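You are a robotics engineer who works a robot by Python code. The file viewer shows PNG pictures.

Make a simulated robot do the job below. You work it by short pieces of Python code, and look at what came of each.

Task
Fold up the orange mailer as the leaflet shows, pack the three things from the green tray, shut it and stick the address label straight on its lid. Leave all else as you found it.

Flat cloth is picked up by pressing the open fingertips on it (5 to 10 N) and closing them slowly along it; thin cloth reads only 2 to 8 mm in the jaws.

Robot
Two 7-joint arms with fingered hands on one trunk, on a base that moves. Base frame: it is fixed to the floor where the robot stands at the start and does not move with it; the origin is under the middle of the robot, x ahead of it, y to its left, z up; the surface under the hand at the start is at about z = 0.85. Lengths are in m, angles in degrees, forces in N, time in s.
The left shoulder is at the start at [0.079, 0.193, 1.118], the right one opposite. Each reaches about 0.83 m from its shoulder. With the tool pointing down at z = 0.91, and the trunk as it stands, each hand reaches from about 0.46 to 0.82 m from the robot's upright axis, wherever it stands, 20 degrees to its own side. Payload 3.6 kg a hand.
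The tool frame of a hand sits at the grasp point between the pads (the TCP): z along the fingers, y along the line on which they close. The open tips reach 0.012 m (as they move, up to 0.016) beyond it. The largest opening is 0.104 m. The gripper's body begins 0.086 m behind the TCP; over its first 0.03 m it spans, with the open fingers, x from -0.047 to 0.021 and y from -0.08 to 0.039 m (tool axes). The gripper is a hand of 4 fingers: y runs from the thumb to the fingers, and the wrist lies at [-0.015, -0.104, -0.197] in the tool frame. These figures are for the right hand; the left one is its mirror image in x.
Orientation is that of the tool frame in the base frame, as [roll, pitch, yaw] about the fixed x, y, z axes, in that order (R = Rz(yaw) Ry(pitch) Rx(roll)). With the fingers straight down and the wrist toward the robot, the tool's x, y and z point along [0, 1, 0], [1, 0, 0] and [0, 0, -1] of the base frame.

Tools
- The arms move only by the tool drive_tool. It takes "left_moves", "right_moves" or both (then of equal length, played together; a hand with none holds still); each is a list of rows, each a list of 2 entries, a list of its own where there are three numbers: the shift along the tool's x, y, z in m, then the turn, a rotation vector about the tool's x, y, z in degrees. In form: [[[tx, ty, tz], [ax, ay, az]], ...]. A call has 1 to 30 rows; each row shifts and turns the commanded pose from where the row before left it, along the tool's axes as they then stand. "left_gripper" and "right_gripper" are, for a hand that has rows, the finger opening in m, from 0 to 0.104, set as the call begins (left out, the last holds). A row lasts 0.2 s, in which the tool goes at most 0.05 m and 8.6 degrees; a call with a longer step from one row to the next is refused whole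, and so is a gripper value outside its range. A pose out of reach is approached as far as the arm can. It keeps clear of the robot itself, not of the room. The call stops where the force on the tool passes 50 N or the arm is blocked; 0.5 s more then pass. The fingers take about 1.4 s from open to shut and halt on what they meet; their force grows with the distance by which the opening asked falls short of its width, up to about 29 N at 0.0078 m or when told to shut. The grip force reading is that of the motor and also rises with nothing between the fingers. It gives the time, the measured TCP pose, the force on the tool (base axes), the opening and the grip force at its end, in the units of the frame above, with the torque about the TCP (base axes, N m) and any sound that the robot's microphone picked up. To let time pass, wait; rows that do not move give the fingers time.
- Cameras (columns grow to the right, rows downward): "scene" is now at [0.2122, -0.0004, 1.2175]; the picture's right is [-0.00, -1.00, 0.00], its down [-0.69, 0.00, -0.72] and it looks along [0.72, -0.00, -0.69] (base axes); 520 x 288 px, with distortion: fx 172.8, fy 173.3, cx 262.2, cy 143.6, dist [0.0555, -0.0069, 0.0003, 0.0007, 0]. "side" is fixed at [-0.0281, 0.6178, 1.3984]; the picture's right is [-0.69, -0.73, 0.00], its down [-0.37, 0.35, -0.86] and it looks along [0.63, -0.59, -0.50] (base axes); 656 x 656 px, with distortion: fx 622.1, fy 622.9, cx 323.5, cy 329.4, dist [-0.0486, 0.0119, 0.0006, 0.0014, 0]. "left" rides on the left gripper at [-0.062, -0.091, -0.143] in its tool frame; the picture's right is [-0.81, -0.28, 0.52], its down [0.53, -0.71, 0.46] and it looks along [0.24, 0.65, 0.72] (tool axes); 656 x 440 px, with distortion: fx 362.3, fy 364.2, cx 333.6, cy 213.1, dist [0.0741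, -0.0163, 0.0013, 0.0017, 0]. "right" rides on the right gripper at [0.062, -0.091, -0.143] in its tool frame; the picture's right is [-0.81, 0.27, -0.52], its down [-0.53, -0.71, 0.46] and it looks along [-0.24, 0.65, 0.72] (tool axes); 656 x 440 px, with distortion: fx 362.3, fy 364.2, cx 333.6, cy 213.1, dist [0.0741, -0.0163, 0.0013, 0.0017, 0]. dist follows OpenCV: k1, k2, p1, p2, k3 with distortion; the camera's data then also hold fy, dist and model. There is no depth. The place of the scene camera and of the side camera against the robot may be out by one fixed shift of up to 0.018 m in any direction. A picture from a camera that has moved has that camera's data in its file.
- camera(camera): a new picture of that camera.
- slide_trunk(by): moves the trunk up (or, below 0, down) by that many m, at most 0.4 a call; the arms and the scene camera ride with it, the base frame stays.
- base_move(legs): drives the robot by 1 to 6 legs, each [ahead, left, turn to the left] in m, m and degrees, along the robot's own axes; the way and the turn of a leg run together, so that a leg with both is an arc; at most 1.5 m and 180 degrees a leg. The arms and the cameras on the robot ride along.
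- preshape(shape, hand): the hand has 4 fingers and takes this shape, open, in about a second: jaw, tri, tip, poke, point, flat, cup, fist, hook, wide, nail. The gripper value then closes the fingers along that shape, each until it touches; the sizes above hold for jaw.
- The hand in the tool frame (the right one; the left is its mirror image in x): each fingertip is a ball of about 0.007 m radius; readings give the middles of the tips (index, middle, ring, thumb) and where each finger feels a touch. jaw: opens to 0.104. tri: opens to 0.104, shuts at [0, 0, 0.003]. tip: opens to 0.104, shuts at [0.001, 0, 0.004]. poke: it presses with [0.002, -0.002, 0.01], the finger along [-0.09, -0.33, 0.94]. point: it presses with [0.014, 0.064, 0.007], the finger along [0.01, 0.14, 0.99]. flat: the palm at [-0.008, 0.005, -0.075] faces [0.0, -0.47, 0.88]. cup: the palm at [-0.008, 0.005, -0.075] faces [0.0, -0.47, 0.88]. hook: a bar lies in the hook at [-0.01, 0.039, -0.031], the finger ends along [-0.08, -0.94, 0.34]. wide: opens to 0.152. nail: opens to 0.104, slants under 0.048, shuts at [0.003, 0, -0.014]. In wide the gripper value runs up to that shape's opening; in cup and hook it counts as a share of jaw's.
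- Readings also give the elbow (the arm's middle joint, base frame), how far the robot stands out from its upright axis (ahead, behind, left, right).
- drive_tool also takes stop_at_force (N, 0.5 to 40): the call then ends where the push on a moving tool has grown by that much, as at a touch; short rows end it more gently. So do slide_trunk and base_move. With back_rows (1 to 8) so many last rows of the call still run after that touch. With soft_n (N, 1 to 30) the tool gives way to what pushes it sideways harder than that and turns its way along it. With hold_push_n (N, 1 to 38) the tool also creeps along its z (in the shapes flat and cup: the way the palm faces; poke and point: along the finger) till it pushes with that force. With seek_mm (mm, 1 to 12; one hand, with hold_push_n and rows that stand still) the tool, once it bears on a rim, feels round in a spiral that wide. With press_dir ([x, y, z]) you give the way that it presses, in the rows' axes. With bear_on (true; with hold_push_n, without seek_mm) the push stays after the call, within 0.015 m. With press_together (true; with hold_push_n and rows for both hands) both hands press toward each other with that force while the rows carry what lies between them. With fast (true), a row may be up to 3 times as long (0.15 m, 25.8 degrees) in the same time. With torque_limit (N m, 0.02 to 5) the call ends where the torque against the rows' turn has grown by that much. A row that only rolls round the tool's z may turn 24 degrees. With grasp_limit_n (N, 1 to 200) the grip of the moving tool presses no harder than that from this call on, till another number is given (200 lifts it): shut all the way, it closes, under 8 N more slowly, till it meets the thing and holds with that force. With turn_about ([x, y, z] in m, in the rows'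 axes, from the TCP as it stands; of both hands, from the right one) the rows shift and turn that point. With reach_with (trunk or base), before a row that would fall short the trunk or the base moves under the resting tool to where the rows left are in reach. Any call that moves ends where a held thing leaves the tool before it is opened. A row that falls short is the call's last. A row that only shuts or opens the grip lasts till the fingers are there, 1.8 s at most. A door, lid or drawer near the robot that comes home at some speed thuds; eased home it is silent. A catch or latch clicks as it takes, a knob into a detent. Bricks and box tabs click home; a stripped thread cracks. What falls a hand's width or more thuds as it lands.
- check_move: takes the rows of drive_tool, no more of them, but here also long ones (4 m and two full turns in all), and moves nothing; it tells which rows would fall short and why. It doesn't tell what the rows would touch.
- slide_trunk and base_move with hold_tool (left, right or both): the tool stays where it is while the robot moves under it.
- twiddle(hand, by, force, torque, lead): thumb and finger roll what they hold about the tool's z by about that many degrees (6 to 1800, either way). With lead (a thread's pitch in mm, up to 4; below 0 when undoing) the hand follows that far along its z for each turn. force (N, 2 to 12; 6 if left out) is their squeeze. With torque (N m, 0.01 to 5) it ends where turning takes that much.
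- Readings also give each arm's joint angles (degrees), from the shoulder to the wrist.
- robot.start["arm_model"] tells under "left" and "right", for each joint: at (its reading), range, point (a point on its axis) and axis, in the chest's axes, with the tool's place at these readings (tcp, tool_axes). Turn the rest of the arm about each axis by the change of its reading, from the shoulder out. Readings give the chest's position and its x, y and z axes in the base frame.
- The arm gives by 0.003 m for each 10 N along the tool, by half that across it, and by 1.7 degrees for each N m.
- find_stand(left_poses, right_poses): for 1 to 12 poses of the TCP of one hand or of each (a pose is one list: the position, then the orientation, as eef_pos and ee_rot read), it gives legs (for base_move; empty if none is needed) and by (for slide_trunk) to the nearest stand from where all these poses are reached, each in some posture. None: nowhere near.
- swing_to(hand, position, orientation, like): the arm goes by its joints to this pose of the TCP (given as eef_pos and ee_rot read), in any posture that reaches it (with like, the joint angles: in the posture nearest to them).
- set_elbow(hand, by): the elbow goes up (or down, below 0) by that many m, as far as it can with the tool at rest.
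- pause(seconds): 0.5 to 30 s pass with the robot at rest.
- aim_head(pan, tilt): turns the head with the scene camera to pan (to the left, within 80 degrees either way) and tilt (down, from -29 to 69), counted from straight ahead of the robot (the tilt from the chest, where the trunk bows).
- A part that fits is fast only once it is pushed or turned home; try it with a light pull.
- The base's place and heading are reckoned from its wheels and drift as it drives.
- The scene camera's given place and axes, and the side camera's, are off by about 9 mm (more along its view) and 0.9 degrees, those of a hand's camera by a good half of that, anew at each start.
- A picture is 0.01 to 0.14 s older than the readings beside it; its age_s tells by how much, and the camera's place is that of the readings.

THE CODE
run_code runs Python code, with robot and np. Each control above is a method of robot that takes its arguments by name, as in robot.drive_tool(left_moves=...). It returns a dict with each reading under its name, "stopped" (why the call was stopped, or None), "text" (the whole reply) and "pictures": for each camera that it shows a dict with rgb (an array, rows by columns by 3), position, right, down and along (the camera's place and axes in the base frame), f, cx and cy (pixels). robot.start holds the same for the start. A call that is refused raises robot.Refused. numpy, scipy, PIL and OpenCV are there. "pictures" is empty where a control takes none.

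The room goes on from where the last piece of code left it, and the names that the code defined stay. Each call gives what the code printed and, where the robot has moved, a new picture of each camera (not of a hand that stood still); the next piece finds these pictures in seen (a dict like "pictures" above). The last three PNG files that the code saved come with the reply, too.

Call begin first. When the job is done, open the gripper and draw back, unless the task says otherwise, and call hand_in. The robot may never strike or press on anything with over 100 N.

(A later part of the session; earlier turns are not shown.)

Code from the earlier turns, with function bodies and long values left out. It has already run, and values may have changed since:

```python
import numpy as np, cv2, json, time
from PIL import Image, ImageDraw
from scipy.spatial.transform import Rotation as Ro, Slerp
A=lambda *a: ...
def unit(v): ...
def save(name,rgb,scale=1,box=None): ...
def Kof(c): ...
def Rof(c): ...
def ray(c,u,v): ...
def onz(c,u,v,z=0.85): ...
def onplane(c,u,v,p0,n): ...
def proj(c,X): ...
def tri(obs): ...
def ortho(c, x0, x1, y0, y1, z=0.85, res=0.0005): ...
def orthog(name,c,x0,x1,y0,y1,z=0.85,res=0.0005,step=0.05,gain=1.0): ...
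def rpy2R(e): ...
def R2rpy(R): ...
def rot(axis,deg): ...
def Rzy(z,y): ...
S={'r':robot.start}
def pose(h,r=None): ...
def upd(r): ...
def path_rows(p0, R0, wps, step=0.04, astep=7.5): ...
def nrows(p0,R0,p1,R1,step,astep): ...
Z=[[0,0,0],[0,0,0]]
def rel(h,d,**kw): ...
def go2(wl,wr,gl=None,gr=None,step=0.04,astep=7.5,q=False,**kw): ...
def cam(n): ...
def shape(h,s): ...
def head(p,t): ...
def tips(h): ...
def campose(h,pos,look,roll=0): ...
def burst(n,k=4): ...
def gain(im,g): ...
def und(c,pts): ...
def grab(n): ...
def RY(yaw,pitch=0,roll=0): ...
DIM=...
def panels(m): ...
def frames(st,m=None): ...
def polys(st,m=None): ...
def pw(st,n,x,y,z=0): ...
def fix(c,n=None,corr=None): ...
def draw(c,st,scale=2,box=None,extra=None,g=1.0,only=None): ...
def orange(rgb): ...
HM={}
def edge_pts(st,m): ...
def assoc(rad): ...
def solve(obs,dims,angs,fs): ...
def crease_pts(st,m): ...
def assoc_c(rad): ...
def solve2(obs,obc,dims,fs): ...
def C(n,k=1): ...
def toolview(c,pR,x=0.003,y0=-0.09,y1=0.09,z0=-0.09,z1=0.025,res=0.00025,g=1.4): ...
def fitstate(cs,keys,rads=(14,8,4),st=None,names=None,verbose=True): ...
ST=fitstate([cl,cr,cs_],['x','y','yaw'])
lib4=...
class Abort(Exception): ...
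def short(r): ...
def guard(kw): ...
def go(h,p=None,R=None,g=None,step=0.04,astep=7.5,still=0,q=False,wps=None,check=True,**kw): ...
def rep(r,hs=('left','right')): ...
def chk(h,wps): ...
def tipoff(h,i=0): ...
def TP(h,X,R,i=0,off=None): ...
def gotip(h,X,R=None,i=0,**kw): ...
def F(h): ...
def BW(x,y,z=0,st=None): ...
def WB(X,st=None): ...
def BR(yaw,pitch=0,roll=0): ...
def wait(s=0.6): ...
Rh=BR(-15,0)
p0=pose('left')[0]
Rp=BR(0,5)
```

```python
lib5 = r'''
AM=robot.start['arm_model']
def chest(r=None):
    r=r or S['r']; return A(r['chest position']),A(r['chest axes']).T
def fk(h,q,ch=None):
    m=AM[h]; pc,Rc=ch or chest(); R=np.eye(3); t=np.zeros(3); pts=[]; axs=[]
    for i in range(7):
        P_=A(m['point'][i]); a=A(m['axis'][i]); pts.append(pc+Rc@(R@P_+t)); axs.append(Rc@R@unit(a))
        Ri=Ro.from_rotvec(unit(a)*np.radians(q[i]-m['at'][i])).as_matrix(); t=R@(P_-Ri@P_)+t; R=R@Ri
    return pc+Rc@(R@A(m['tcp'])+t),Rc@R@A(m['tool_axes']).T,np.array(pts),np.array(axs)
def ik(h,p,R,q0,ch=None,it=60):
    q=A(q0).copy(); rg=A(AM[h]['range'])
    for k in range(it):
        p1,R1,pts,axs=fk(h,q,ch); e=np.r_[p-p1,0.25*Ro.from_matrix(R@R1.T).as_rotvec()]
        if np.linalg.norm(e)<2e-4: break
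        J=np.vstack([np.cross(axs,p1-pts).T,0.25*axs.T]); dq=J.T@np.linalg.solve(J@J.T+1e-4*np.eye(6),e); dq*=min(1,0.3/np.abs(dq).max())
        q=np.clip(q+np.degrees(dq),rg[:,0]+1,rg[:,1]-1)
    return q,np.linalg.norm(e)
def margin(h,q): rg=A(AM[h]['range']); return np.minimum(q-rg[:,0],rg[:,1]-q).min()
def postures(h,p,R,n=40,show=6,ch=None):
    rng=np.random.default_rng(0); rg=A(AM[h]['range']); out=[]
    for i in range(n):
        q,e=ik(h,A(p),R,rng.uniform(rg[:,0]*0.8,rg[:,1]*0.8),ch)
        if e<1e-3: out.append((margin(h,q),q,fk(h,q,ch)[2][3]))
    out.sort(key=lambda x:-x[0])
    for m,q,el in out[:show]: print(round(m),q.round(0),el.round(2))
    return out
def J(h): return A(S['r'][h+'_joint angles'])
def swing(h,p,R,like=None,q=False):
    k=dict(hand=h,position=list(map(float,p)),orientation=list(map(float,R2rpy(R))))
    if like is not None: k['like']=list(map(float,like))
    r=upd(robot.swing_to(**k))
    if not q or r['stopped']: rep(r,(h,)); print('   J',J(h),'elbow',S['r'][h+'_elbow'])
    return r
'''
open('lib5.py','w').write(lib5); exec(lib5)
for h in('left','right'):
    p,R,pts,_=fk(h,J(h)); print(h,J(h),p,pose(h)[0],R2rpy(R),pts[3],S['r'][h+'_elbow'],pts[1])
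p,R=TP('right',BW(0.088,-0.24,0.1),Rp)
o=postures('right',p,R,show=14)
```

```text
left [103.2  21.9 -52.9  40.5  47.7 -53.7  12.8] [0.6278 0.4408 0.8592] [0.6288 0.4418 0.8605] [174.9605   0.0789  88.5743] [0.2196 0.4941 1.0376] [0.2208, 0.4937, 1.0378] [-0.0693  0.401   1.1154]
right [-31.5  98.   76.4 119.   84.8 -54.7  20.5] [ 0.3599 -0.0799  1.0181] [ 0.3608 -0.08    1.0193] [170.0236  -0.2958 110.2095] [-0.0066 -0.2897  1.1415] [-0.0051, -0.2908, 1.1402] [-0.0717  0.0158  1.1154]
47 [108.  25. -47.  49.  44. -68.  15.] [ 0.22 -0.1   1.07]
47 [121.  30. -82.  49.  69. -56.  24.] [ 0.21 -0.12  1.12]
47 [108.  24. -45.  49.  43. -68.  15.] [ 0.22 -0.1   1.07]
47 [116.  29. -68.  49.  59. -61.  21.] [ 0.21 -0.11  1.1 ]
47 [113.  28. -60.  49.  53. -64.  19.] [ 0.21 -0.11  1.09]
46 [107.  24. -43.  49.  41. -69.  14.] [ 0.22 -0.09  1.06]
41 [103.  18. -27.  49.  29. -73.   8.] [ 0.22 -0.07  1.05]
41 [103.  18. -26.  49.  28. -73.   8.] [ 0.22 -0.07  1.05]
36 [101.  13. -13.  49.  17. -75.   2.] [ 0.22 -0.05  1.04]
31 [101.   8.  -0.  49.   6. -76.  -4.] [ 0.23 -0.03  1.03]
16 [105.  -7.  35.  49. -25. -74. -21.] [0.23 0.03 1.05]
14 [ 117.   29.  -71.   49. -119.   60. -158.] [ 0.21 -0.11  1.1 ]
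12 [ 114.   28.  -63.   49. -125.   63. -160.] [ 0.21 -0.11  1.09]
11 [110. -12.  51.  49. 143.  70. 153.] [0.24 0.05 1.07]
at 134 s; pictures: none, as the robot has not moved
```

```python
p,R=TP('right',BW(0.0,-0.24,0.17),Rp)
q1,e=ik('right',p,R,[100,25,-50,70,50,-70,15]); print(q1,e)
for t in np.linspace(0,1,7):
    a=fk('right',J('right')*(1-t)+q1*t); print(a[0].round(2),a[2][3].round(2))
swing('right',p,R,q1)
h,s='right',-1
gotip(h,BW(0.088,s*0.24,0.06),Rp,q=True)
gotip(h,BW(0.088,s*0.24,0.012),Rp,q=True)
r=gotip(h,BW(0.088,s*0.24,-0.002),Rp,step=0.002,stop_at_force=3)
print(WB(tips(h))[0])
d=rot([0,0,1],ST['yaw'])@A(-0.03,0,0)
r=go2([(pose('left')[0]+d,Rp)],[(pose('right')[0]+d,Rp)],step=0.004,hold_push_n=2,press_dir=(Rp.T@A(0,0,-1)).tolist())
print(WB(tips('left'))[0],WB(tips('right'))[0])
```

```text
[106.4029  38.4802 -45.084   81.8595  48.3048 -85.6699  28.4866] 2.3796766513468736e-05
[ 0.36 -0.08  1.02] [-0.01 -0.29  1.14]
[ 0.36 -0.2   1.02] [-0.05 -0.3   1.12]
[ 0.35 -0.27  0.99] [-0.06 -0.29  1.06]
[ 0.37 -0.26  0.94] [-0.03 -0.28  1.01]
[ 0.42 -0.21  0.92] [ 0.03 -0.25  0.98]
[ 0.48 -0.12  0.95] [ 0.11 -0.21  1.  ]
[ 0.53 -0.04  1.02] [ 0.18 -0.16  1.07]
  right [0.526, -0.0405, 1.0251] [174.7, 0.2, 88.3] F [-0.5, -1.1, 0.5] w 0.0003 g 0.0
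   J [106.   38.8 -45.4  82.6  48.1 -85.3  29. ] elbow [0.1813, -0.1634, 1.0687]
t 141.9 STOP: stopped in row 5 (right hand): the force on the tool changed by as much as was asked; the commanded pose now l
  right [0.6163, -0.0439, 0.8603] [174.9, 0.1, 88.5] F [-1.0, 0.3, 0.7] w 0.0003 g 0.0
  * right_touch : [[0.0052, 0.0037, 0.0103], None, None, None]
[ 0.0891 -0.2404  0.0057]
  left [0.598, 0.4412, 0.8602] [174.8, -0.1, 88.7] F [0.1, 0.7, 3.5] w 0.0 g 0.0
  right [0.5862, -0.0432, 0.8611] [174.9, 0.1, 88.5] F [0.6, 0.0, 2.0] w 0.0003 g 0.0
  * left_touch : [[-0.0035, 0.0025, 0.0091], None, None, None]
  * right_touch : [[0.003, -0.0015, 0.0076], None, None, None]
[0.0581 0.239  0.0053] [ 0.0578 -0.2406  0.0071]
at 144 s; pictures: scene, right, left, side
```

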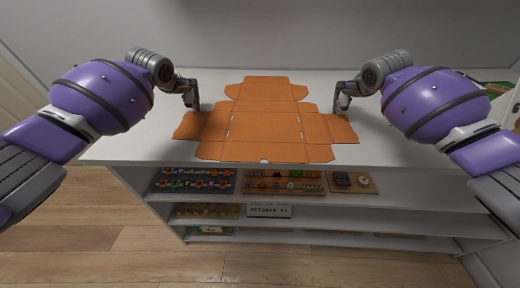

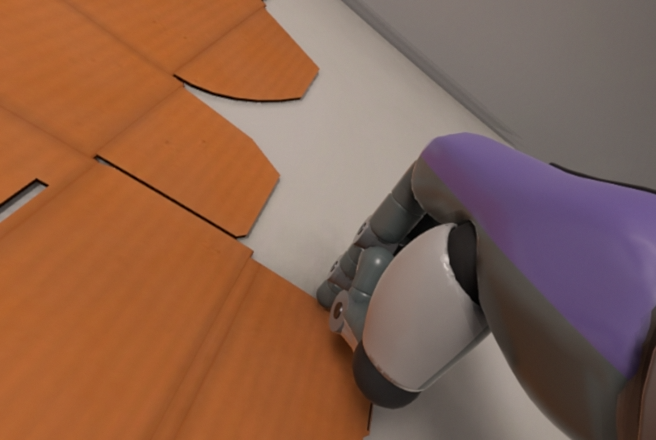

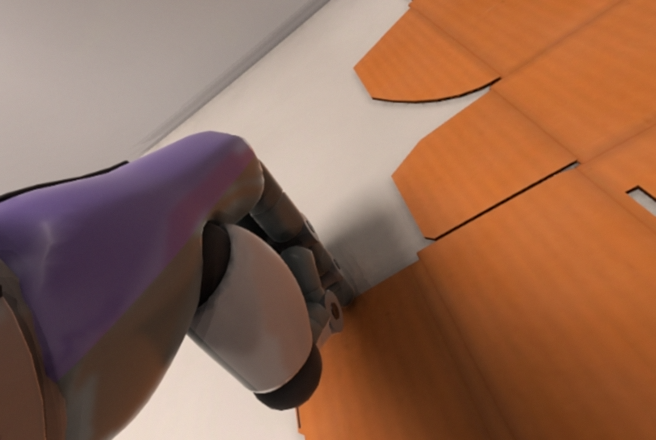

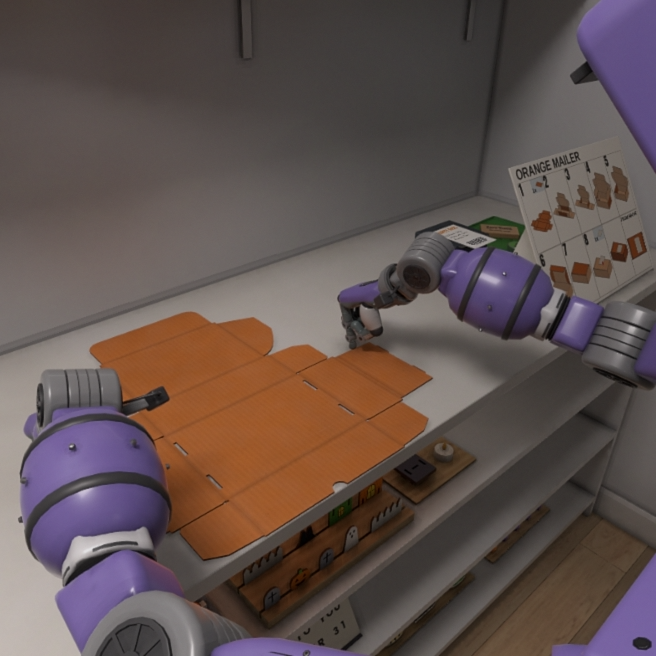

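```python
d=rot([0,0,1],ST['yaw'])@A(-0.092,0,0)
r=go2([(pose('left')[0]+d,Rp)],[(pose('right')[0]+d,Rp)],step=0.005,hold_push_n=2,press_dir=(Rp.T@A(0,0,-1)).tolist())
print(WB(tips('left'))[0],WB(tips('right'))[0])
d=A(0.004,0,0.03)
go2([(pose('left')[0]+d,Rp),(A(0.45,0.45,1.02),RY(-35))],[(pose('right')[0]+d,Rp),(A(0.45,-0.05,1.02),RY(35))],q=True)
cl,cr,cs_=C('left',2),C('right',2),C('scene',2)
st=dict(ST); st['x']-=0.114; st['y']+=0.003
ST=fitstate([cl,cr,cs_],['x','y','yaw'],st=st)
st=fitstate([cl,cr,cs_],['x','y','yaw','front','sideL','sideR'],rads=(6,4))
def show(cs,st=None,name='a.png',scale=1.2,g=1.0,**k):
    ims=[np.array(draw(c,st,scale*656/c['rgb'].shape[1],g=g,**k)) for c in cs]; Hh=max(i.shape[0] for i in ims); Ww=max(i.shape[1] for i in ims)
    ims=[np.pad(i,((0,Hh-i.shape[0]),(0,Ww-i.shape[1]),(0,0))) for i in ims]
    if len(ims)>2 and len(ims)%2: ims.append(ims[0]*0)
    Image.fromarray(np.vstack([np.hstack(ims[i:i+2]) for i in range(0,len(ims),2)])).save(name)
show([cl,cr],ST)
```

```text
left [0.5078, 0.4442, 0.861] [175.3, 0.0, 88.1] F [0.2, -0.4, 1.9] w 0.0 g 0.1
  right [0.494, -0.0396, 0.8616] [174.9, 0.0, 88.4] F [1.2, -0.3, 3.1] w 0.0003 g 0.0
  * left_touch : [[-0.0029, -0.0029, 0.0087], None, None, None]
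  * right_touch : [[0.0028, -0.002, 0.0078], None, None, None]
[-0.0353  0.2394  0.0078] [-0.0344 -0.2395  0.0076]
fit {'x': 0.4282, 'y': 0.2055, 'yaw': -2.2} med 0.49 n 253
fit {'x': 0.4279, 'y': 0.2054, 'yaw': -2.2, 'front': 2.4, 'sideL': 0.2, 'sideR': 0.3} med 0.37 n 256
at 150 s; pictures: scene, right, left, side, a.png
```

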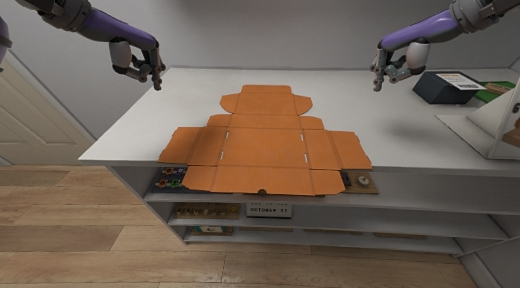

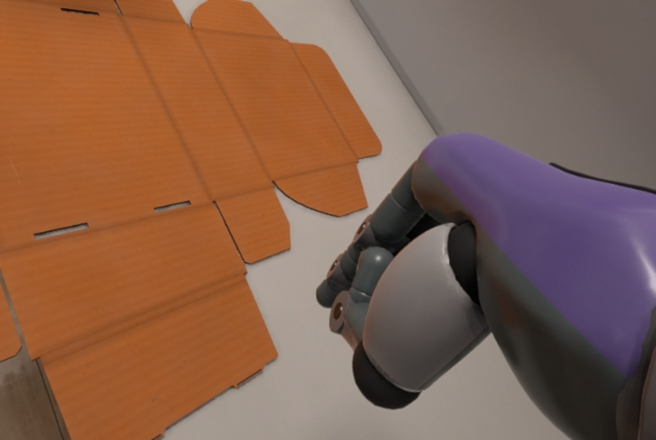

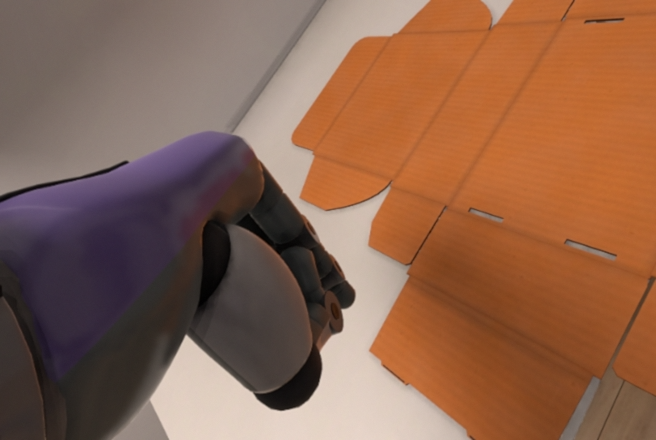

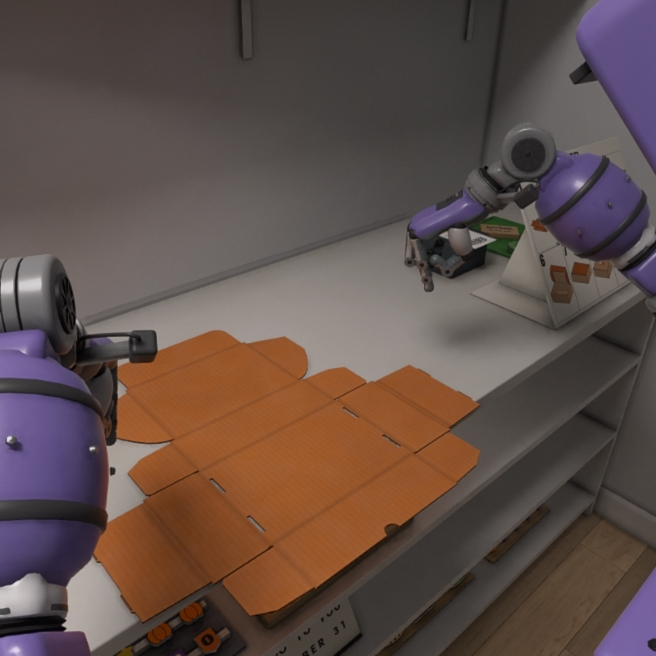

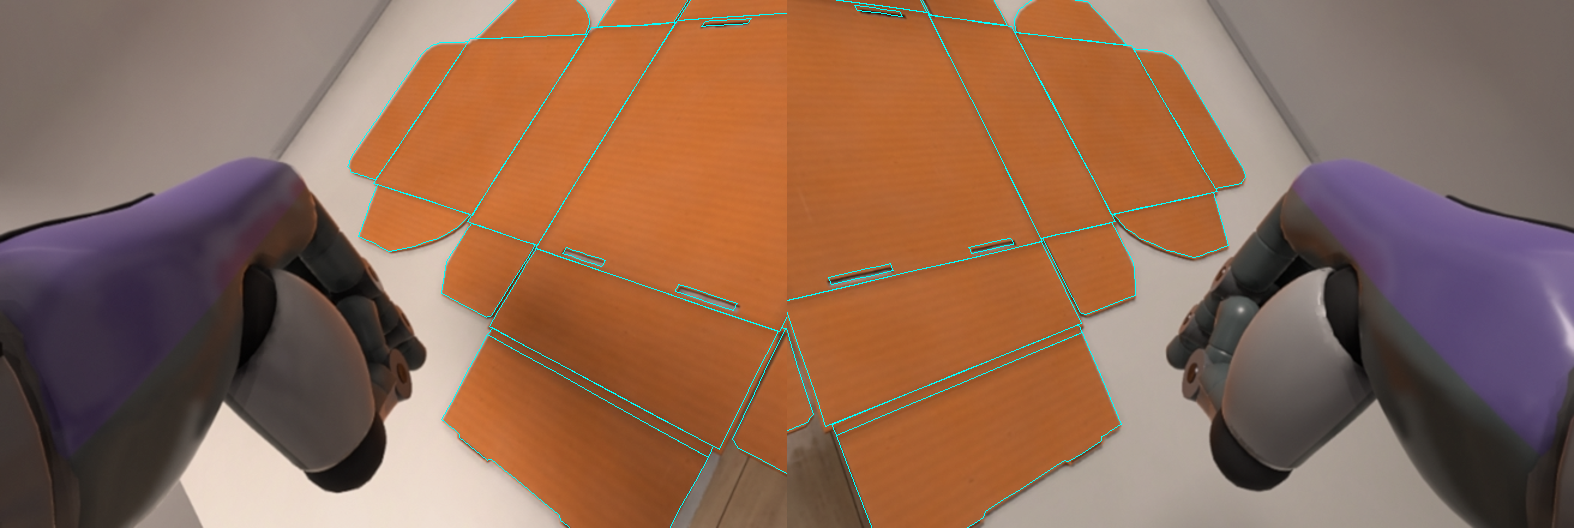

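```python
lib6 = r'''
def _caps(shape,g=0.104):
    c=[]
    def ch(pts,r,nm):
        for a,b in zip(pts[:-1],pts[1:]):
            a=A(a);b=A(b)
            for t in np.linspace(0,1,max(2,int(np.linalg.norm(b-a)/0.006))): c.append((*(a+(b-a)*t),r,nm))
    for x in(-0.031,-0.012,0.006): ch([(x,0.022,-0.083),(x,-0.05,-0.135)],0.016,'palm')
    ch([(-0.015,-0.06,-0.15),(-0.015,-0.104,-0.197)],0.042,'wrist'); ch([(0.062,-0.097,-0.15),(0.066,-0.105,-0.16)],0.028,'cam')
    mc=[(0.006,0.031,-0.076),(-0.011,0.035,-0.076),(-0.029,0.031,-0.08)]
    def curled():
        ch([mc[1],(-0.01,0.029,-0.033),(-0.01,0.002,-0.033),(-0.009,-0.005,-0.049)],0.008,'mid'); ch([mc[2],(-0.027,0.024,-0.039),(-0.026,-0.002,-0.04),(-0.025,-0.008,-0.055)],0.008,'ring')
    def thumb(m,i,t): ch([(0,-0.024,-0.092),m],0.014,'thbase'); ch([m,i],0.009,'thumb'); ch([i,t],0.008,'thtip')
    def index(p,d,t): ch([mc[0],p,d],0.008,'index'); ch([d,t],0.0072,'itip')
    if shape=='point': index((0.009,0.049,-0.033),(0.011,0.058,-0.011),(0.0125,0.0634,0.0007)); curled(); thumb((0.015,-0.012,-0.053),(0.018,0.017,-0.03),(0.0185,0.034,-0.026))
    elif shape=='poke': index((0.004,0.017,-0.031),(0.003,0.008,-0.008),(0.002,0.002,0.0035)); curled(); thumb((0.005,-0.042,-0.049),(0.01,-0.018,-0.022),(0.01,0,-0.039))
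    elif shape=='nail':
        w=g/2+0.007; index((0.004,w+0.028,-0.039),(0.003,w+0.017,-0.018),(0.002,w,-0.014)); curled(); thumb((0,-0.044,-0.05),(0.001,-w-0.021,-0.019),(0.001,-w,-0.015))
    elif shape in('jaw','tip','tri'):
        w=g/2+0.007; f=g/0.104
        index((0.006,0.019+0.028*f,-0.031),(0.006,w+0.003-0.006*f,-0.008),(0.006 if shape!='tip' else 0.002,w,0.0035))
        if shape=='tip': curled()
        else:
            ch([mc[1],(-0.011,0.027+0.03*f,-0.034),(-0.011,w+0.006-0.004*f,-0.009),(-0.011,w,0.004)],0.008,'mid'); ch([mc[2],(-0.028,0.023+0.028*f,-0.036),(-0.028,w+0.004-0.004*f,-0.012),(-0.028,w,0.0)],0.008,'ring')
        thumb((0,-0.018-0.023*f,-0.048),(0,-w-0.004+0.010*f,-0.017),(0,-w,0.0025))
    elif shape=='flat':
        for m,t,n in zip(mc,[(0.011,0.093,-0.019),(-0.011,0.103,-0.016),(-0.032,0.092,-0.017)],['index','mid','ring']): ch([m,t],0.008,n)
        thumb((0.02,0.005,-0.068),(0.035,0.035,-0.055),(0.045,0.054,-0.046))
    return c
def spheres(h,p,R,shape=None,g=None):
    c=_caps(shape or S['r'][h+'_shape'],S['r'][h+'_gripper_width'] if g is None else g); X=np.array([k[:3] for k in c]); r=np.array([k[3] for k in c])
    if h=='left': X[:,0]*=-1
    return p+X@R.T,r,[k[4] for k in c]
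def pdist(X,st):
    Pn,T=frames(st); out={}
    for n in Pn:
        if n.startswith('slot'): continue
        L=(X-T[n][:3,3])@T[n][:3,:3]; poly=np.array(Pn[n][3]); a=poly; b=np.roll(poly,-1,0); Q=L[:,None,:2]
        t=np.clip(((Q-a)*(b-a)).sum(2)/((b-a)**2).sum(1),0,1); d2=np.linalg.norm(Q-(a+t[...,None]*(b-a)),axis=2).min(1)
        cr=((a[:,1]>Q[...,1])!=(b[:,1]>Q[...,1]))&(Q[...,0]<(b[:,0]-a[:,0])*(Q[...,1]-a[:,1])/(b[:,1]-a[:,1]+1e-12)+a[:,0]); d2[cr.sum(1)%2==1]=0
        out[n]=np.hypot(d2,L[:,2]+0.00075)-0.00075
    return out
EDGE=lambda y:0.367+0.0297*(y-0.2)
def clear(h,p,R,st=None,shape=None,g=None,other=None,lim=0.008):
    X,r,nm=spheres(h,p,R,shape,g); D=pdist(X,st or ST); nm=np.array(nm); out=[]
    D['table']=np.hypot(np.maximum(EDGE(X[:,1])-X[:,0],0),np.maximum(X[:,2]-0.85,0))
    if other is not None: D['OTHER']=(np.linalg.norm(X[:,None]-other[0][None],axis=2)-other[1]).min(1)-0.012
    for n,d in D.items():
        d=d-r
        for part in sorted(set(nm[d<lim])): out.append('%s/%s %.0f'%(n,part,1000*d[nm==part].min()))
    return out
def hs(h): return spheres(h,*pose(h))
OFF={'point':A(0.0125,0.0634,0.0007),'poke':A(0.002,0.002,0.0035)}
def toff(h,s): o=OFF[s].copy(); o[0]*=(1 if h=='right' else -1); return o
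def hold(h,n=12):
    r=go(h,still=5,hold_push_n=n,bear_on=True,press_dir=(pose(h)[1].T@A(0,0,-1)).tolist()); return r
def press(h,X,R,n=12,up=0.04,i=0):
    gotip(h,A(X)+A(0,0,up),R,i=i,q=True); gotip(h,A(X)+A(0,0,0.012),R,i=i,q=True)
    gotip(h,A(X)+A(0,0,0.0),R,i=i,step=0.002,stop_at_force=3,q=True)
    return hold(h,n)
'''
open('lib6.py','w').write(lib6); exec(lib6)
HM={k:v for k,v in HM.items()}
Rhold=BR(-70,0); hp=TP('left',BW(0.015,0.02,0.007),Rhold,off=toff('left','point'))
oth=spheres('left',*hp,'point')
print(ik('left',*hp,J('left')), clear('left',*hp,dict(ST,front=135),'point'))
def frontarc(th,rho=0.064,y=-0.035):
    t=np.radians(th); u=A(-np.cos(t),0,np.sin(t)); n=A(np.sin(t),0,np.cos(t))
    return BW(*(A(-DIM['d'],y,-0.00075)+rho*u-0.008*n))
q=J('right')
for th in(-10,0,20,45,70,90,110,130):
    R=BR(50,np.interp(th,[0,90,130],[38,15,10])); pr=TP('right',frontarc(th),R,off=toff('right','point')); q,e=ik('right',*pr,q)
    print(th,q.round(0),round(e,4),fk('right',q)[2][3].round(2),clear('right',*pr,dict(ST,front=max(th,0)),'point',other=oth))
```

```text
(array([ 91.0644,  31.482 , -50.6763,  81.8598,  81.0273, -75.2297, -34.5498]), np.float64(0.00010099834376661402)) ['floor/itip -0', 'front/thbase -1', 'front/thumb 3', 'table/itip 1']
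-10 [ 25.  55. -31. 128.  42. -12.  -2.] 0.0 [-0.07 -0.23  0.92] ['front/index -4', 'front/itip 5', 'front/mid -4', 'front/ring -6', 'feR/palm 8', 'feR/ring -0']
0 [ 24.  55. -29. 130.  41. -14.  -1.] 0.0 [-0.07 -0.23  0.92] ['front/index -7', 'front/itip -6', 'front/mid -5', 'front/ring -8', 'feR/ring 3']
20 [ 27.  55. -25. 136.  42. -27.   3.] 0.0001 [-0.06 -0.23  0.92] ['front/index -5', 'front/itip -4', 'front/mid -3', 'front/ring -7', 'feR/ring 3']
45 [ 37.  55. -24. 139.  47. -43.   8.] 0.0002 [-0.03 -0.23  0.93] ['front/index -3', 'front/itip -2', 'front/mid 2', 'front/ring -4', 'feR/ring 7']
70 [ 52.  52. -28. 137.  54. -57.  10.] 0.0001 [ 0.02 -0.22  0.94] ['front/index 1', 'front/itip 0', 'front/mid 8', 'front/ring 4']
90 [ 62.  49. -31. 132.  58. -66.  10.] 0.0001 [ 0.06 -0.21  0.94] ['front/index 3', 'front/itip 0']
110 [ 67.  46. -33. 127.  60. -69.   8.] 0.0 [ 0.08 -0.2   0.94] ['front/index 6', 'front/itip 0']
130 [ 71.  44. -35. 121.  61. -71.   5.] 0.0 [ 0.1  -0.19  0.95] ['front/itip 0']
at 150 s; pictures: none, as the robot has not moved
```

```python
OFF['flat']=A(-0.011,0.103,-0.016)
Rhold=BR(-78,0); hp=TP('left',BW(0.032,0.02,0.007),Rhold,off=toff('left','point'))
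oth=spheres('left',*hp,'point')
print(ik('left',*hp,J('left')), clear('left',*hp,dict(ST,front=135),'point'))
q=J('right')
def fpose(th):
    R=BR(28,np.interp(th,[0,60,130],[17,0,-5])); return TP('right',frontarc(th,np.interp(th,[0,60,130],[0.066,0.060,0.058]),-0.02),R,off=toff('right','flat'))
for th in(-12,0,20,45,70,90,110,130):
    pr=fpose(th); q,e=ik('right',*pr,q)
    print(th,q.round(0),round(e,4),fk('right',q)[2][3].round(2),fk('right',q)[2][5].round(2),clear('right',*pr,dict(ST,front=max(th,0)),'flat',other=oth))
shape('left','point'); shape('right','flat')
print(S['r']['left_fingertips'],S['r']['right_fingertips'])
go('left',hp[0]+A(0,0,0.1),Rhold,q=True)
press('left',BW(0.032,0.02,0.0),Rhold,12)
print(WB(tips('left'))[0])
pre=(fpose(-12)[0]+A(-0.035,-0.02,0),fpose(-12)[1])
chk('right',[(pre[0]+A(0,0,0.1),pre[1]),pre,fpose(-12),fpose(0),fpose(45),fpose(90),fpose(130)])
```

```text
(array([ 95.5431,  25.5987, -50.9329,  67.225 ,  85.3117, -79.1967, -49.6924]), np.float64(7.28362587620046e-05)) ['floor/itip -0', 'table/itip 1']
-12 [ 35.  44. -54. 143.  -9. -69.  47.] 0.0337 [-0.04 -0.19  0.88] [0.07 0.08 0.93] ['front/mid 5', 'front/ring 5']
0 [ 36.  45. -54. 143.  -8. -72.  46.] 0.0569 [-0.04 -0.19  0.88] [0.08 0.08 0.93] ['front/index 6', 'front/mid -6', 'front/ring -5']
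20 [ 44.  41. -51. 143.   5. -87.  43.] 0.0904 [-0.   -0.17  0.88] [0.11 0.08 0.96] ['front/index 8', 'front/mid -3', 'front/ring -3']
45 [  56.   33.  -45.  143.   22. -104.   42.] 0.0694 [ 0.06 -0.14  0.87] [0.14 0.09 1.03] ['front/mid -1', 'front/ring -1']
70 [  64.   27.  -40.  143.   33. -113.   41.] 0.0251 [ 0.1  -0.11  0.89] [0.16 0.1  1.08] ['front/mid -1', 'front/ring -1']
90 [  68.   25.  -38.  142.   37. -113.   39.] 0.0 [ 0.12 -0.1   0.9 ] [0.16 0.1  1.1 ] ['front/mid -1', 'front/ring -1']
110 [  70.   25.  -37.  137.   38. -112.   37.] 0.0 [ 0.13 -0.1   0.9 ] [0.19 0.1  1.1 ] ['front/mid -1', 'front/ring -0']
130 [  71.   25.  -37.  132.   39. -110.   35.] 0.0 [ 0.13 -0.1   0.91] [0.21 0.1  1.1 ] ['front/mid -1', 'front/ring 0']
[[-0.013, 0.0592, 0.0027], [0.0094, -0.0074, -0.0573], [0.0251, -0.0094, -0.0623], [-0.0172, 0.0309, -0.0265]] [[0.0109, 0.094, -0.0224], [-0.0111, 0.103, -0.0166], [-0.0319, 0.0914, -0.0161], [0.0423, 0.0537, -0.0448]]
t 157.7 STOP: stopped in row 5 (left hand): the force on the tool changed by as much as was asked; the commanded pose now li
  left [0.4639, 0.2848, 0.859] [180.0, 0.1, 9.7] F [-0.1, -0.2, -0.6] w 0.0959 g 0.1
  left [0.464, 0.2851, 0.8552] [178.4, -0.1, 9.9] F [-0.5, 3.3, 11.8] w 0.0 g 0.0
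  * left_mean force : [-0.89, 2.79, 8.65]
  * left_still pressing with : 12
  * left_touch : [[-0.016, 0.0668, 0.0051], None, None, None]
  * right_mean force : [0.01, -0.15, -0.02]
[0.0315 0.0163 0.0057]
right hand would fall short: row 5, 6, 7, 8, 9, 10, 11, 12, 13, 14 (row 5: joint 4 at its end (1 is at the shoulder); short by 0.046 m and 2.0 degrees; another posture of the arm reaches the last pose; with reach_with the robot looks for a place from which the rows are in reach)
at 159 s; pictures: scene, left, side
```

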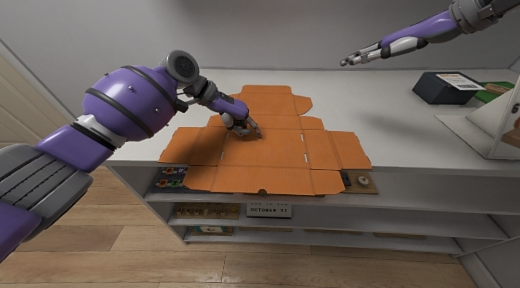

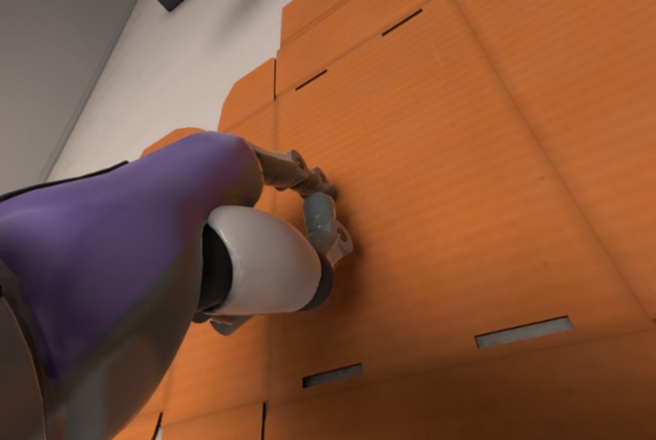

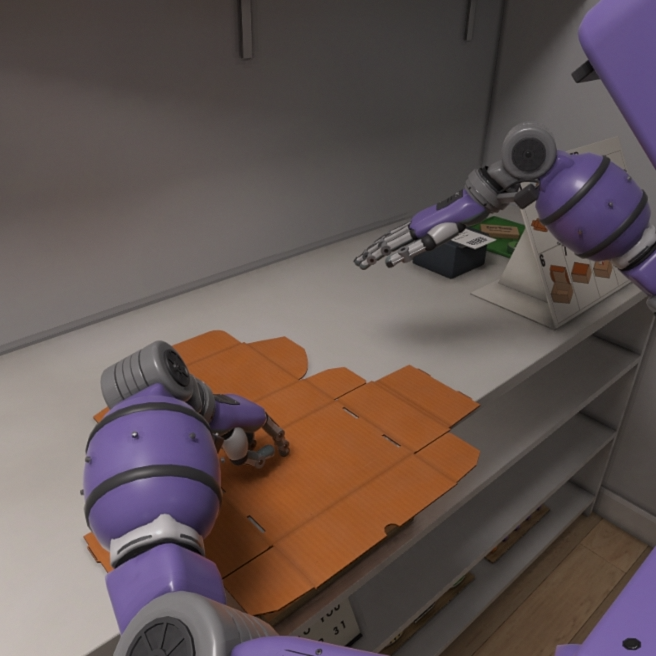

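```python
RING=A(-0.032,0.092,-0.016)
def fpose(th):
    R=BR(np.interp(th,[0,60,130],[52,50,40]),np.interp(th,[0,60,130],[18,10,0])); return TP('right',frontarc(th,np.interp(th,[0,60,130],[0.066,0.060,0.058]),-0.06),R,off=RING)
q=J('right'); oth=hs('left')
for th in(-14,0,20,45,70,90,110,130):
    pr=fpose(th); q,e=ik('right',*pr,q)
    print(th,q.round(0),round(e,4),fk('right',q)[2][3].round(2),fk('right',q)[2][5].round(2),clear('right',*pr,dict(ST,front=max(th,0)),'flat',other=oth))
pre=(fpose(-14)[0]+A(-0.035,-0.03,0),fpose(-14)[1])
for dz in(0,0.03,0.06): print(clear('right',pre[0]+A(0,0,dz),pre[1]))
chk('right',[(pre[0]+A(0,-0.03,0.08),pre[1]),pre,fpose(-14),fpose(0),fpose(45),fpose(90),fpose(130)])
```

```text
-14 [ 29.  62. -34. 139.  35. -36.  12.] 0.0 [-0.06 -0.25  0.96] [ 0.12 -0.02  0.94] ['front/mid 6', 'front/ring 1']
0 [ 29.  64. -32. 142.  36. -37.  14.] 0.0 [-0.06 -0.26  0.97] [ 0.11 -0.02  0.95] ['front/mid -4', 'front/ring -8']
20 [ 34.  64. -31. 143.  40. -46.  16.] 0.0255 [-0.04 -0.26  0.97] [ 0.13 -0.02  0.98] ['front/mid -1', 'front/ring -5']
45 [ 44.  62. -31. 143.  48. -57.  18.] 0.033 [-0.01 -0.25  0.97] [ 0.15 -0.02  1.02] ['front/mid 4', 'front/ring -1']
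70 [ 54.  57. -32. 143.  52. -68.  20.] 0.0147 [ 0.02 -0.24  0.96] [ 0.16 -0.    1.05] ['front/mid 7', 'front/ring -1']
90 [ 62.  52. -34. 142.  53. -77.  22.] 0.0 [ 0.05 -0.22  0.95] [0.17 0.01 1.07] ['front/mid 7', 'front/ring -1']
110 [ 67.  47. -37. 138.  53. -83.  24.] 0.0 [ 0.08 -0.2   0.95] [0.19 0.03 1.08] ['front/mid 5', 'front/ring -0']
130 [ 70.  43. -39. 134.  52. -87.  26.] 0.0 [ 0.09 -0.19  0.95] [0.21 0.04 1.08] ['front/mid 3', 'front/ring -0']
[]
[]
[]
right hand would fall short: row 5, 6, 7, 8, 11, 12 (row 5: joint 4 at its end (1 is at the shoulder); short by 0.008 m and 0.0 degrees; another posture of the arm reaches the last pose; with reach_with the robot looks for a place from which the rows are in reach)
at 159 s; pictures: scene, side
```

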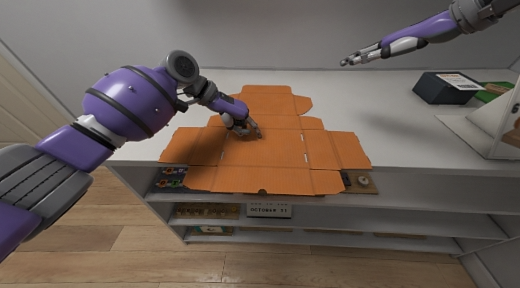

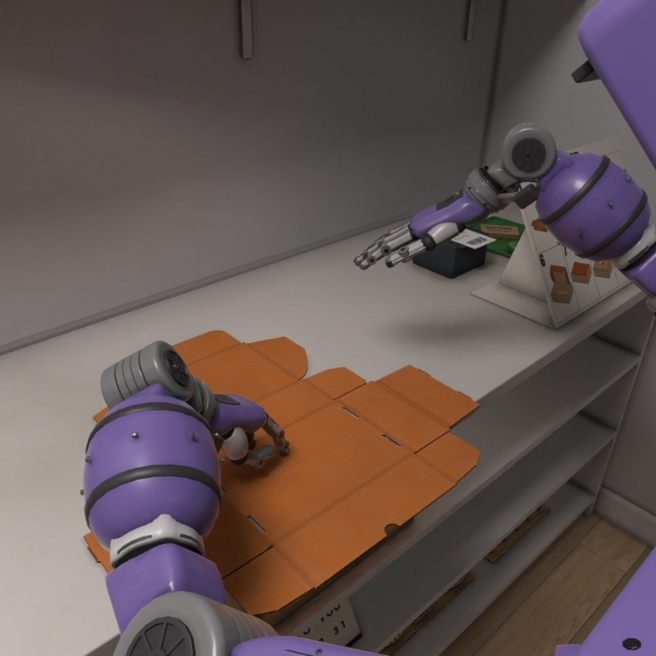

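```python
def fpose(th):
    R=BR(np.interp(th,[0,60,130],[52,52,40]),np.interp(th,[0,60,130],[26,24,3])); return TP('right',frontarc(th,np.interp(th,[0,60,130],[0.066,0.060,0.058]),-0.07),R,off=RING)
q=J('right'); oth=hs('left')
for th in(-14,0,20,45,70,90,110,130):
    pr=fpose(th); q,e=ik('right',*pr,q)
    print(th,q.round(0),round(e,4),fk('right',q)[2][3].round(2),fk('right',q)[2][5].round(2),clear('right',*pr,dict(ST,front=max(th,0)),'flat',other=oth))
pre=(fpose(-14)[0]+A(-0.03,-0.05,0),fpose(-14)[1])
for dz in(0,0.03,0.06): print(clear('right',pre[0]+A(0,0,dz),pre[1]))
ok=chk('right',[(pre[0]+A(0,-0.03,0.06),pre[1]),pre,fpose(-14),fpose(0),fpose(45),fpose(90),fpose(130)])
if ok:
    go('right',wps=[(pre[0]+A(0,-0.03,0.06),pre[1]),pre,fpose(-14)])
```

```text
-14 [ 19.  62. -29. 134.  37. -20.   5.] 0.0001 [-0.08 -0.25  0.96] [ 0.11 -0.04  0.9 ] ['front/mid 8', 'front/ring 5']
0 [ 18.  63. -26. 137.  36. -22.   7.] 0.0 [-0.09 -0.26  0.97] [ 0.1  -0.04  0.92] ['front/mid -5', 'front/ring -6']
20 [ 19.  65. -24. 141.  38. -26.   9.] 0.0 [-0.08 -0.26  0.97] [ 0.11 -0.04  0.94] ['front/mid -2', 'front/ring -3']
45 [ 26.  67. -24. 142.  43. -30.  11.] 0.0 [-0.06 -0.27  0.98] [ 0.12 -0.04  0.97] ['front/mid 3', 'front/ring -1']
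70 [ 36.  64. -25. 143.  48. -42.  13.] 0.0001 [-0.04 -0.26  0.97] [ 0.14 -0.03  1.  ] ['front/mid 7', 'front/ring -1']
90 [ 47.  58. -28. 142.  49. -58.  17.] 0.0 [-0.   -0.24  0.96] [ 0.16 -0.02  1.03] ['front/mid 7', 'front/ring -1']
110 [ 57.  52. -32. 140.  50. -72.  21.] 0.0001 [ 0.04 -0.22  0.95] [0.18 0.   1.06] ['front/mid 6', 'front/ring -0']
130 [ 65.  46. -36. 135.  50. -82.  24.] 0.0001 [ 0.07 -0.2   0.94] [0.21 0.02 1.07] ['front/mid 4', 'front/ring -0']
[]
[]
[]
every row is in reach
  right [0.2143, 0.1021, 0.7705] [154.0, 0.1, 139.8] F [0.0, 0.1, 0.3] w 0.0001 g 0.0
  * left_still pressing with : 12
  * left_touch : [[-0.0164, 0.0662, 0.0057], None, None, None]
at 164 s; pictures: scene, right, side
```

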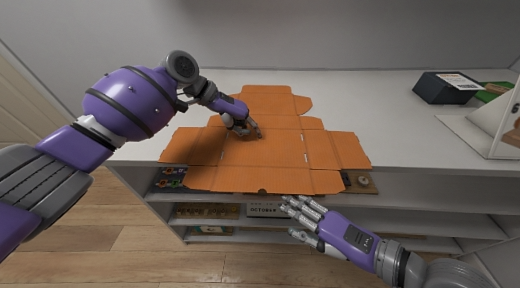

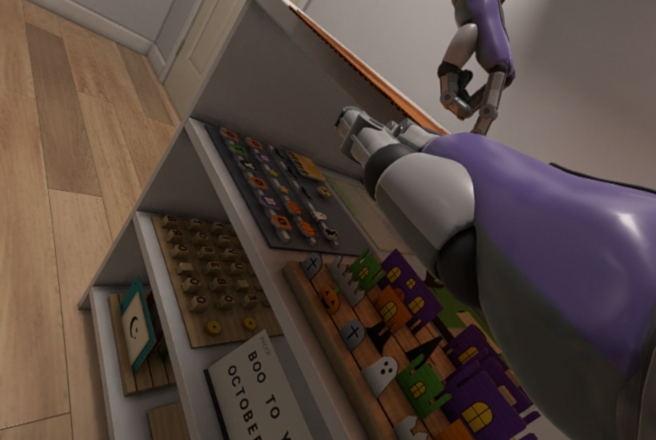

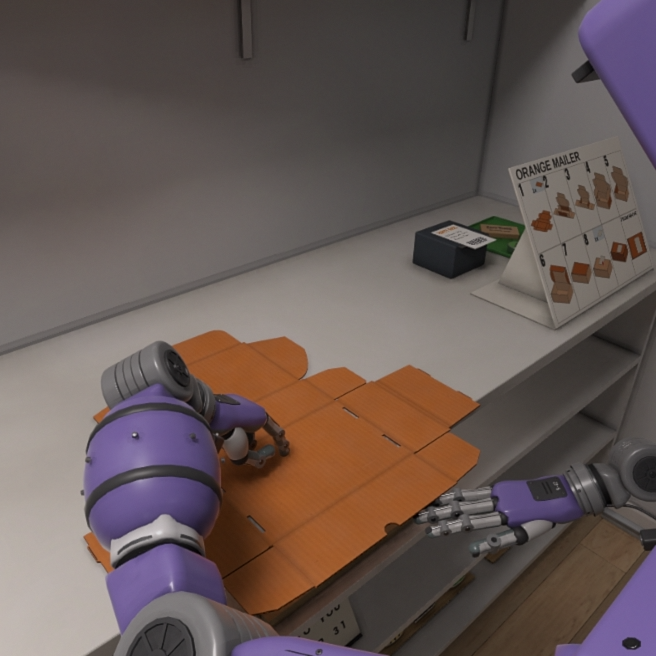

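```python
for a,b in((-14,10),(10,25),(25,40),(40,60)):
    r=go('right',wps=[fpose(t) for t in np.linspace(a,b,4)[1:]],step=0.008,still=3,q=True)
    print(b,r.get('right_mean force'),r.get('left_mean force'),r.get('right_touch'))
st=dict(ST,front=60)
show([C('scene'),C('side'),C('left'),C('right')],st,only=['front','feL','feR','floor'])
```

```text
10 [-0.33, -0.29, -3.46] [-0.36, 2.18, 13.41] [None, None, [-0.0345, 0.0889, -0.0433], None]
25 [-1.56, -1.61, -3.1] [-1.06, 2.21, 13.62] [None, None, [-0.034, 0.0897, -0.0423], None]
40 [-2.74, -0.76, -3.12] [0.21, 1.7, 13.05] [None, None, [-0.0366, 0.1001, -0.0298], None]
60 [-5.18, -0.36, -3.0] [3.92, 0.74, 13.59] [None, None, [-0.0379, 0.1009, -0.0313], None]
at 170 s; pictures: scene, right, left, side, a.png
```

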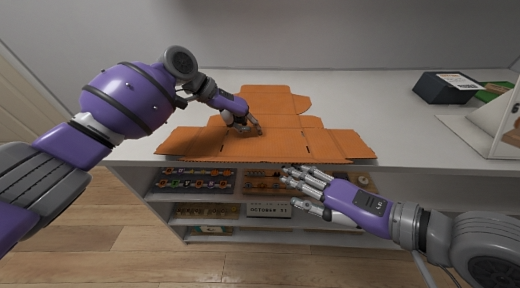

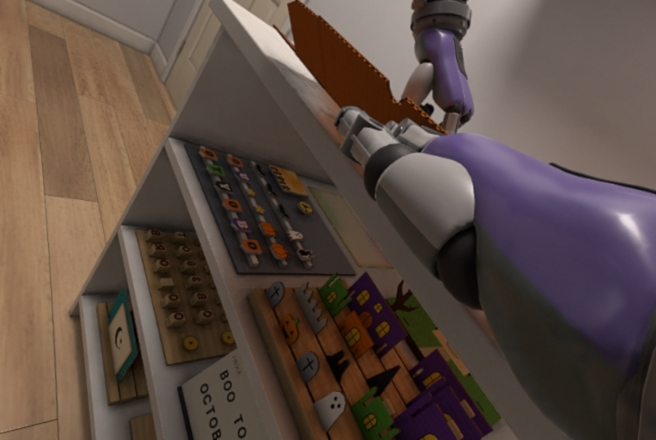

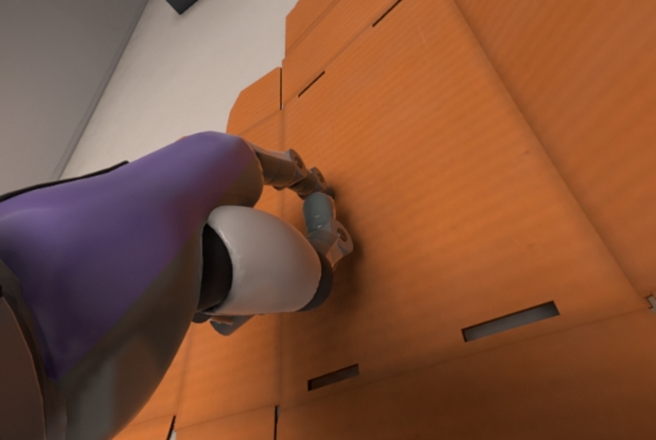

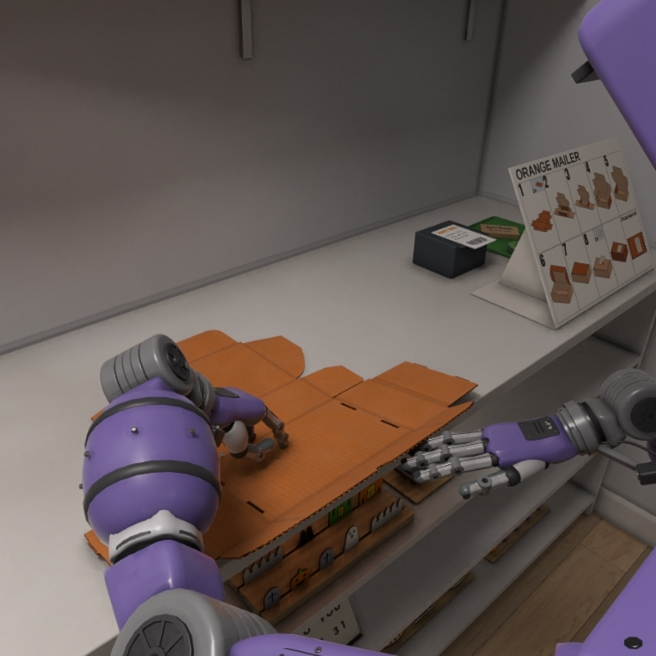

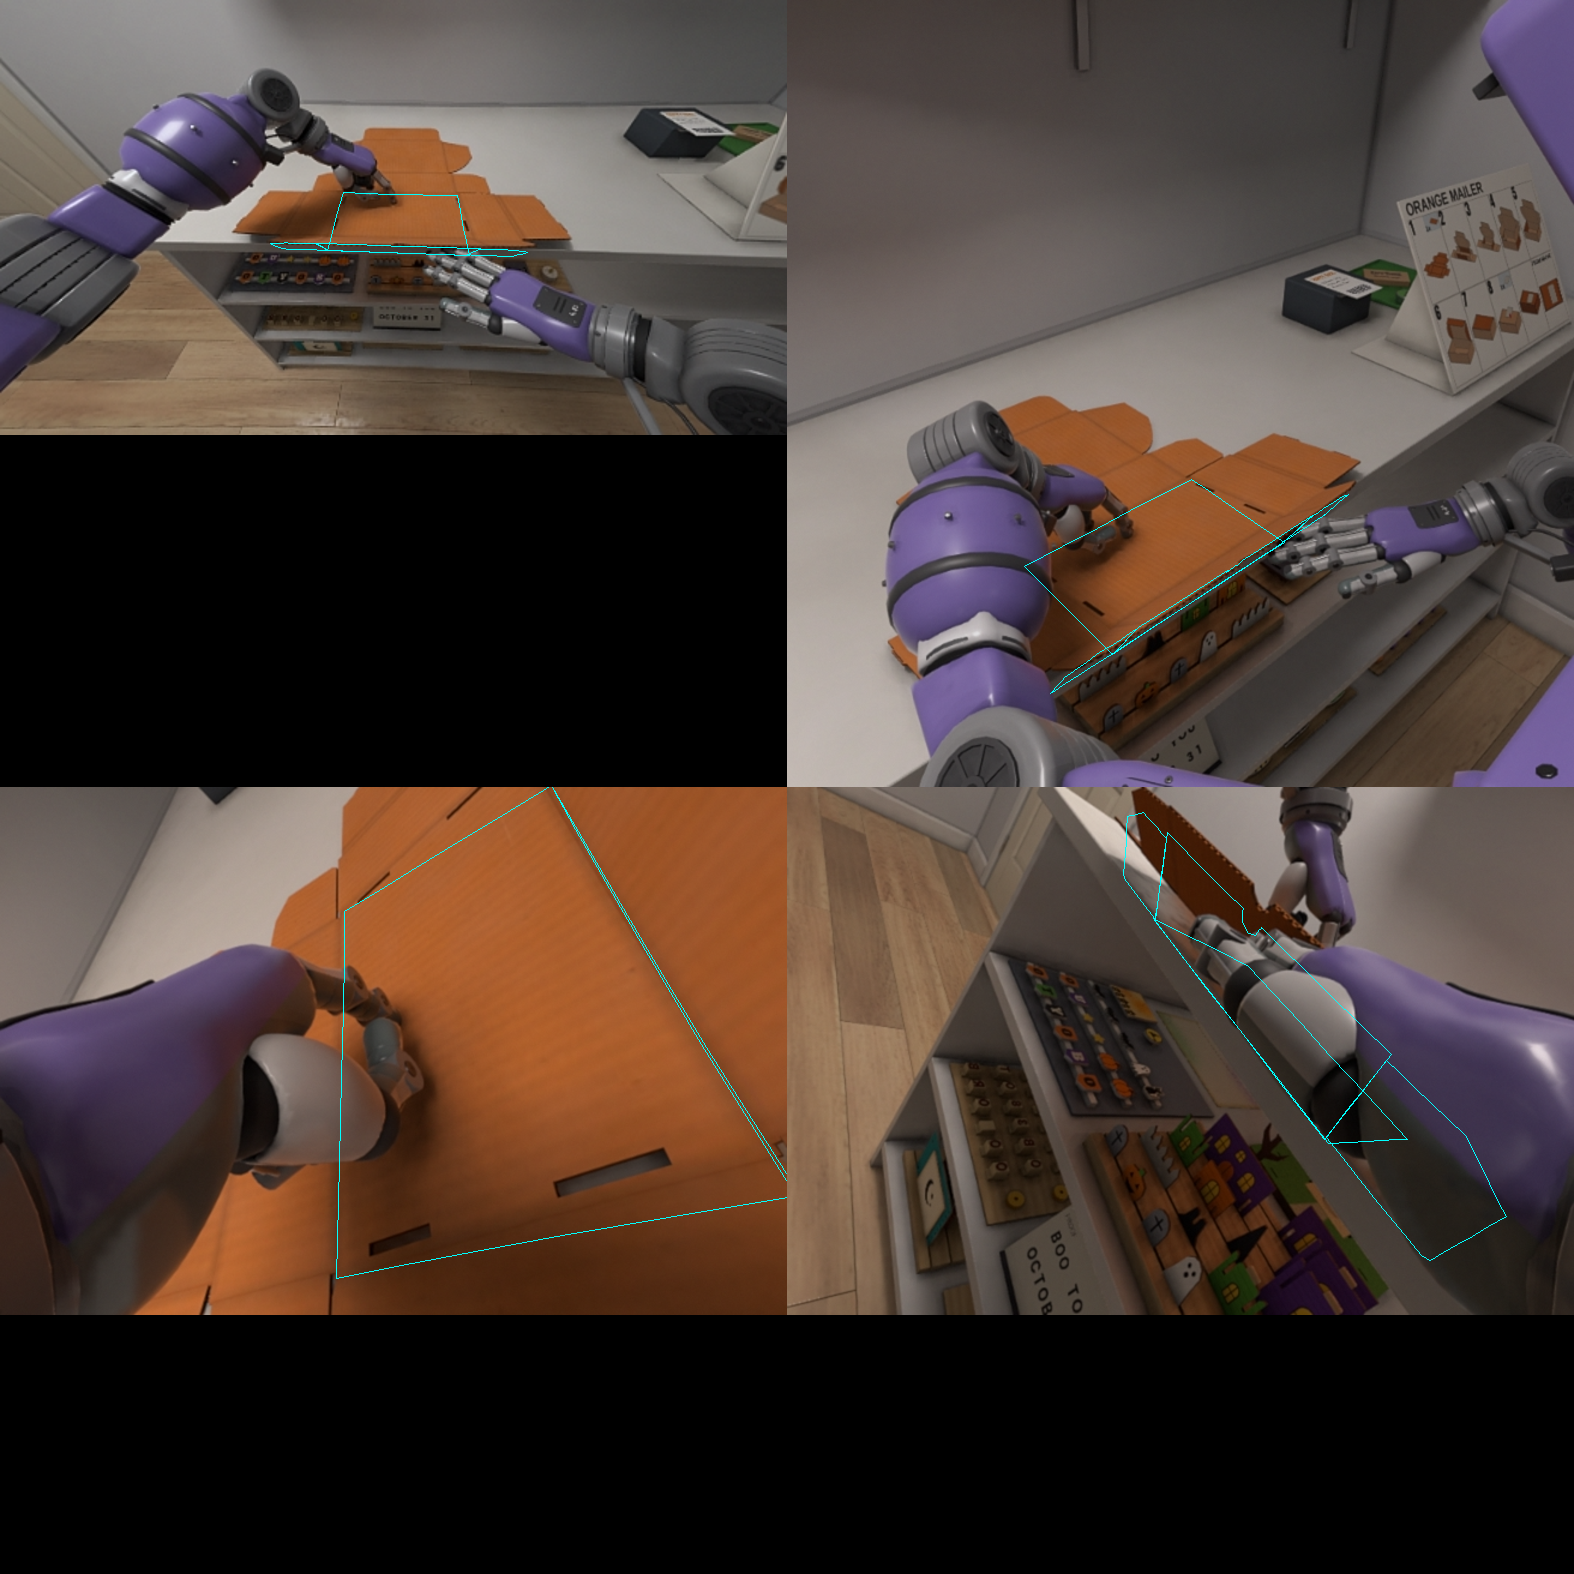

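```python
r=go('right',wps=[fpose(t) for t in (50,40,30,20,10)],step=0.01,still=2,q=True); print(r.get('right_mean force'),r.get('right_touch'))
p,R=pose('right'); go('right',wps=[(p+A(-0.03,-0.04,-0.005),R)],q=True)
go('right',wps=[(p+A(-0.02,-0.10,0.08),R),(A(0.34,-0.06,1.0),RY(55,0))],q=True)
cs=[C('scene',2),C('side'),C('left',2),C('right',2)]
def show(cs,st=None,name='a.png',scale=1.2,g=1.0,**k):
    ims=[]
    for c in cs:
        box={'side':(20,230,520,656-90),'scene':(130,40,400,221)}.get(c['name'],(0,0,656,440)) if 'box' not in k else k['box']
        kk={a:b for a,b in k.items() if a!='box'}
        ims.append(np.array(draw(c,st,scale*656/(box[2]-box[0]),box,g=g,**kk)))
    Hh=max(i.shape[0] for i in ims); Ww=max(i.shape[1] for i in ims)
    ims=[np.pad(i,((0,Hh-i.shape[0]),(0,Ww-i.shape[1]),(0,0))) for i in ims]
    if len(ims)>2 and len(ims)%2: ims.append(ims[0]*0)
    Image.fromarray(np.vstack([np.hstack(ims[i:i+2]) for i in range(0,len(ims),2)])).save(name)
st=fitstate([cs[0],cs[3]],['x','y','yaw'],names=['slot','in','be','wing','tuck'])
show(cs,dict(st,front=20))
```

```text
[-1.0, -0.3, -1.91] [None, None, [-0.0363, 0.0936, -0.044], None]
fit {'x': 0.4295, 'y': 0.204, 'yaw': -0.6} med 0.23 n 125
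at 176 s; pictures: scene, right, left, side, a.png
```

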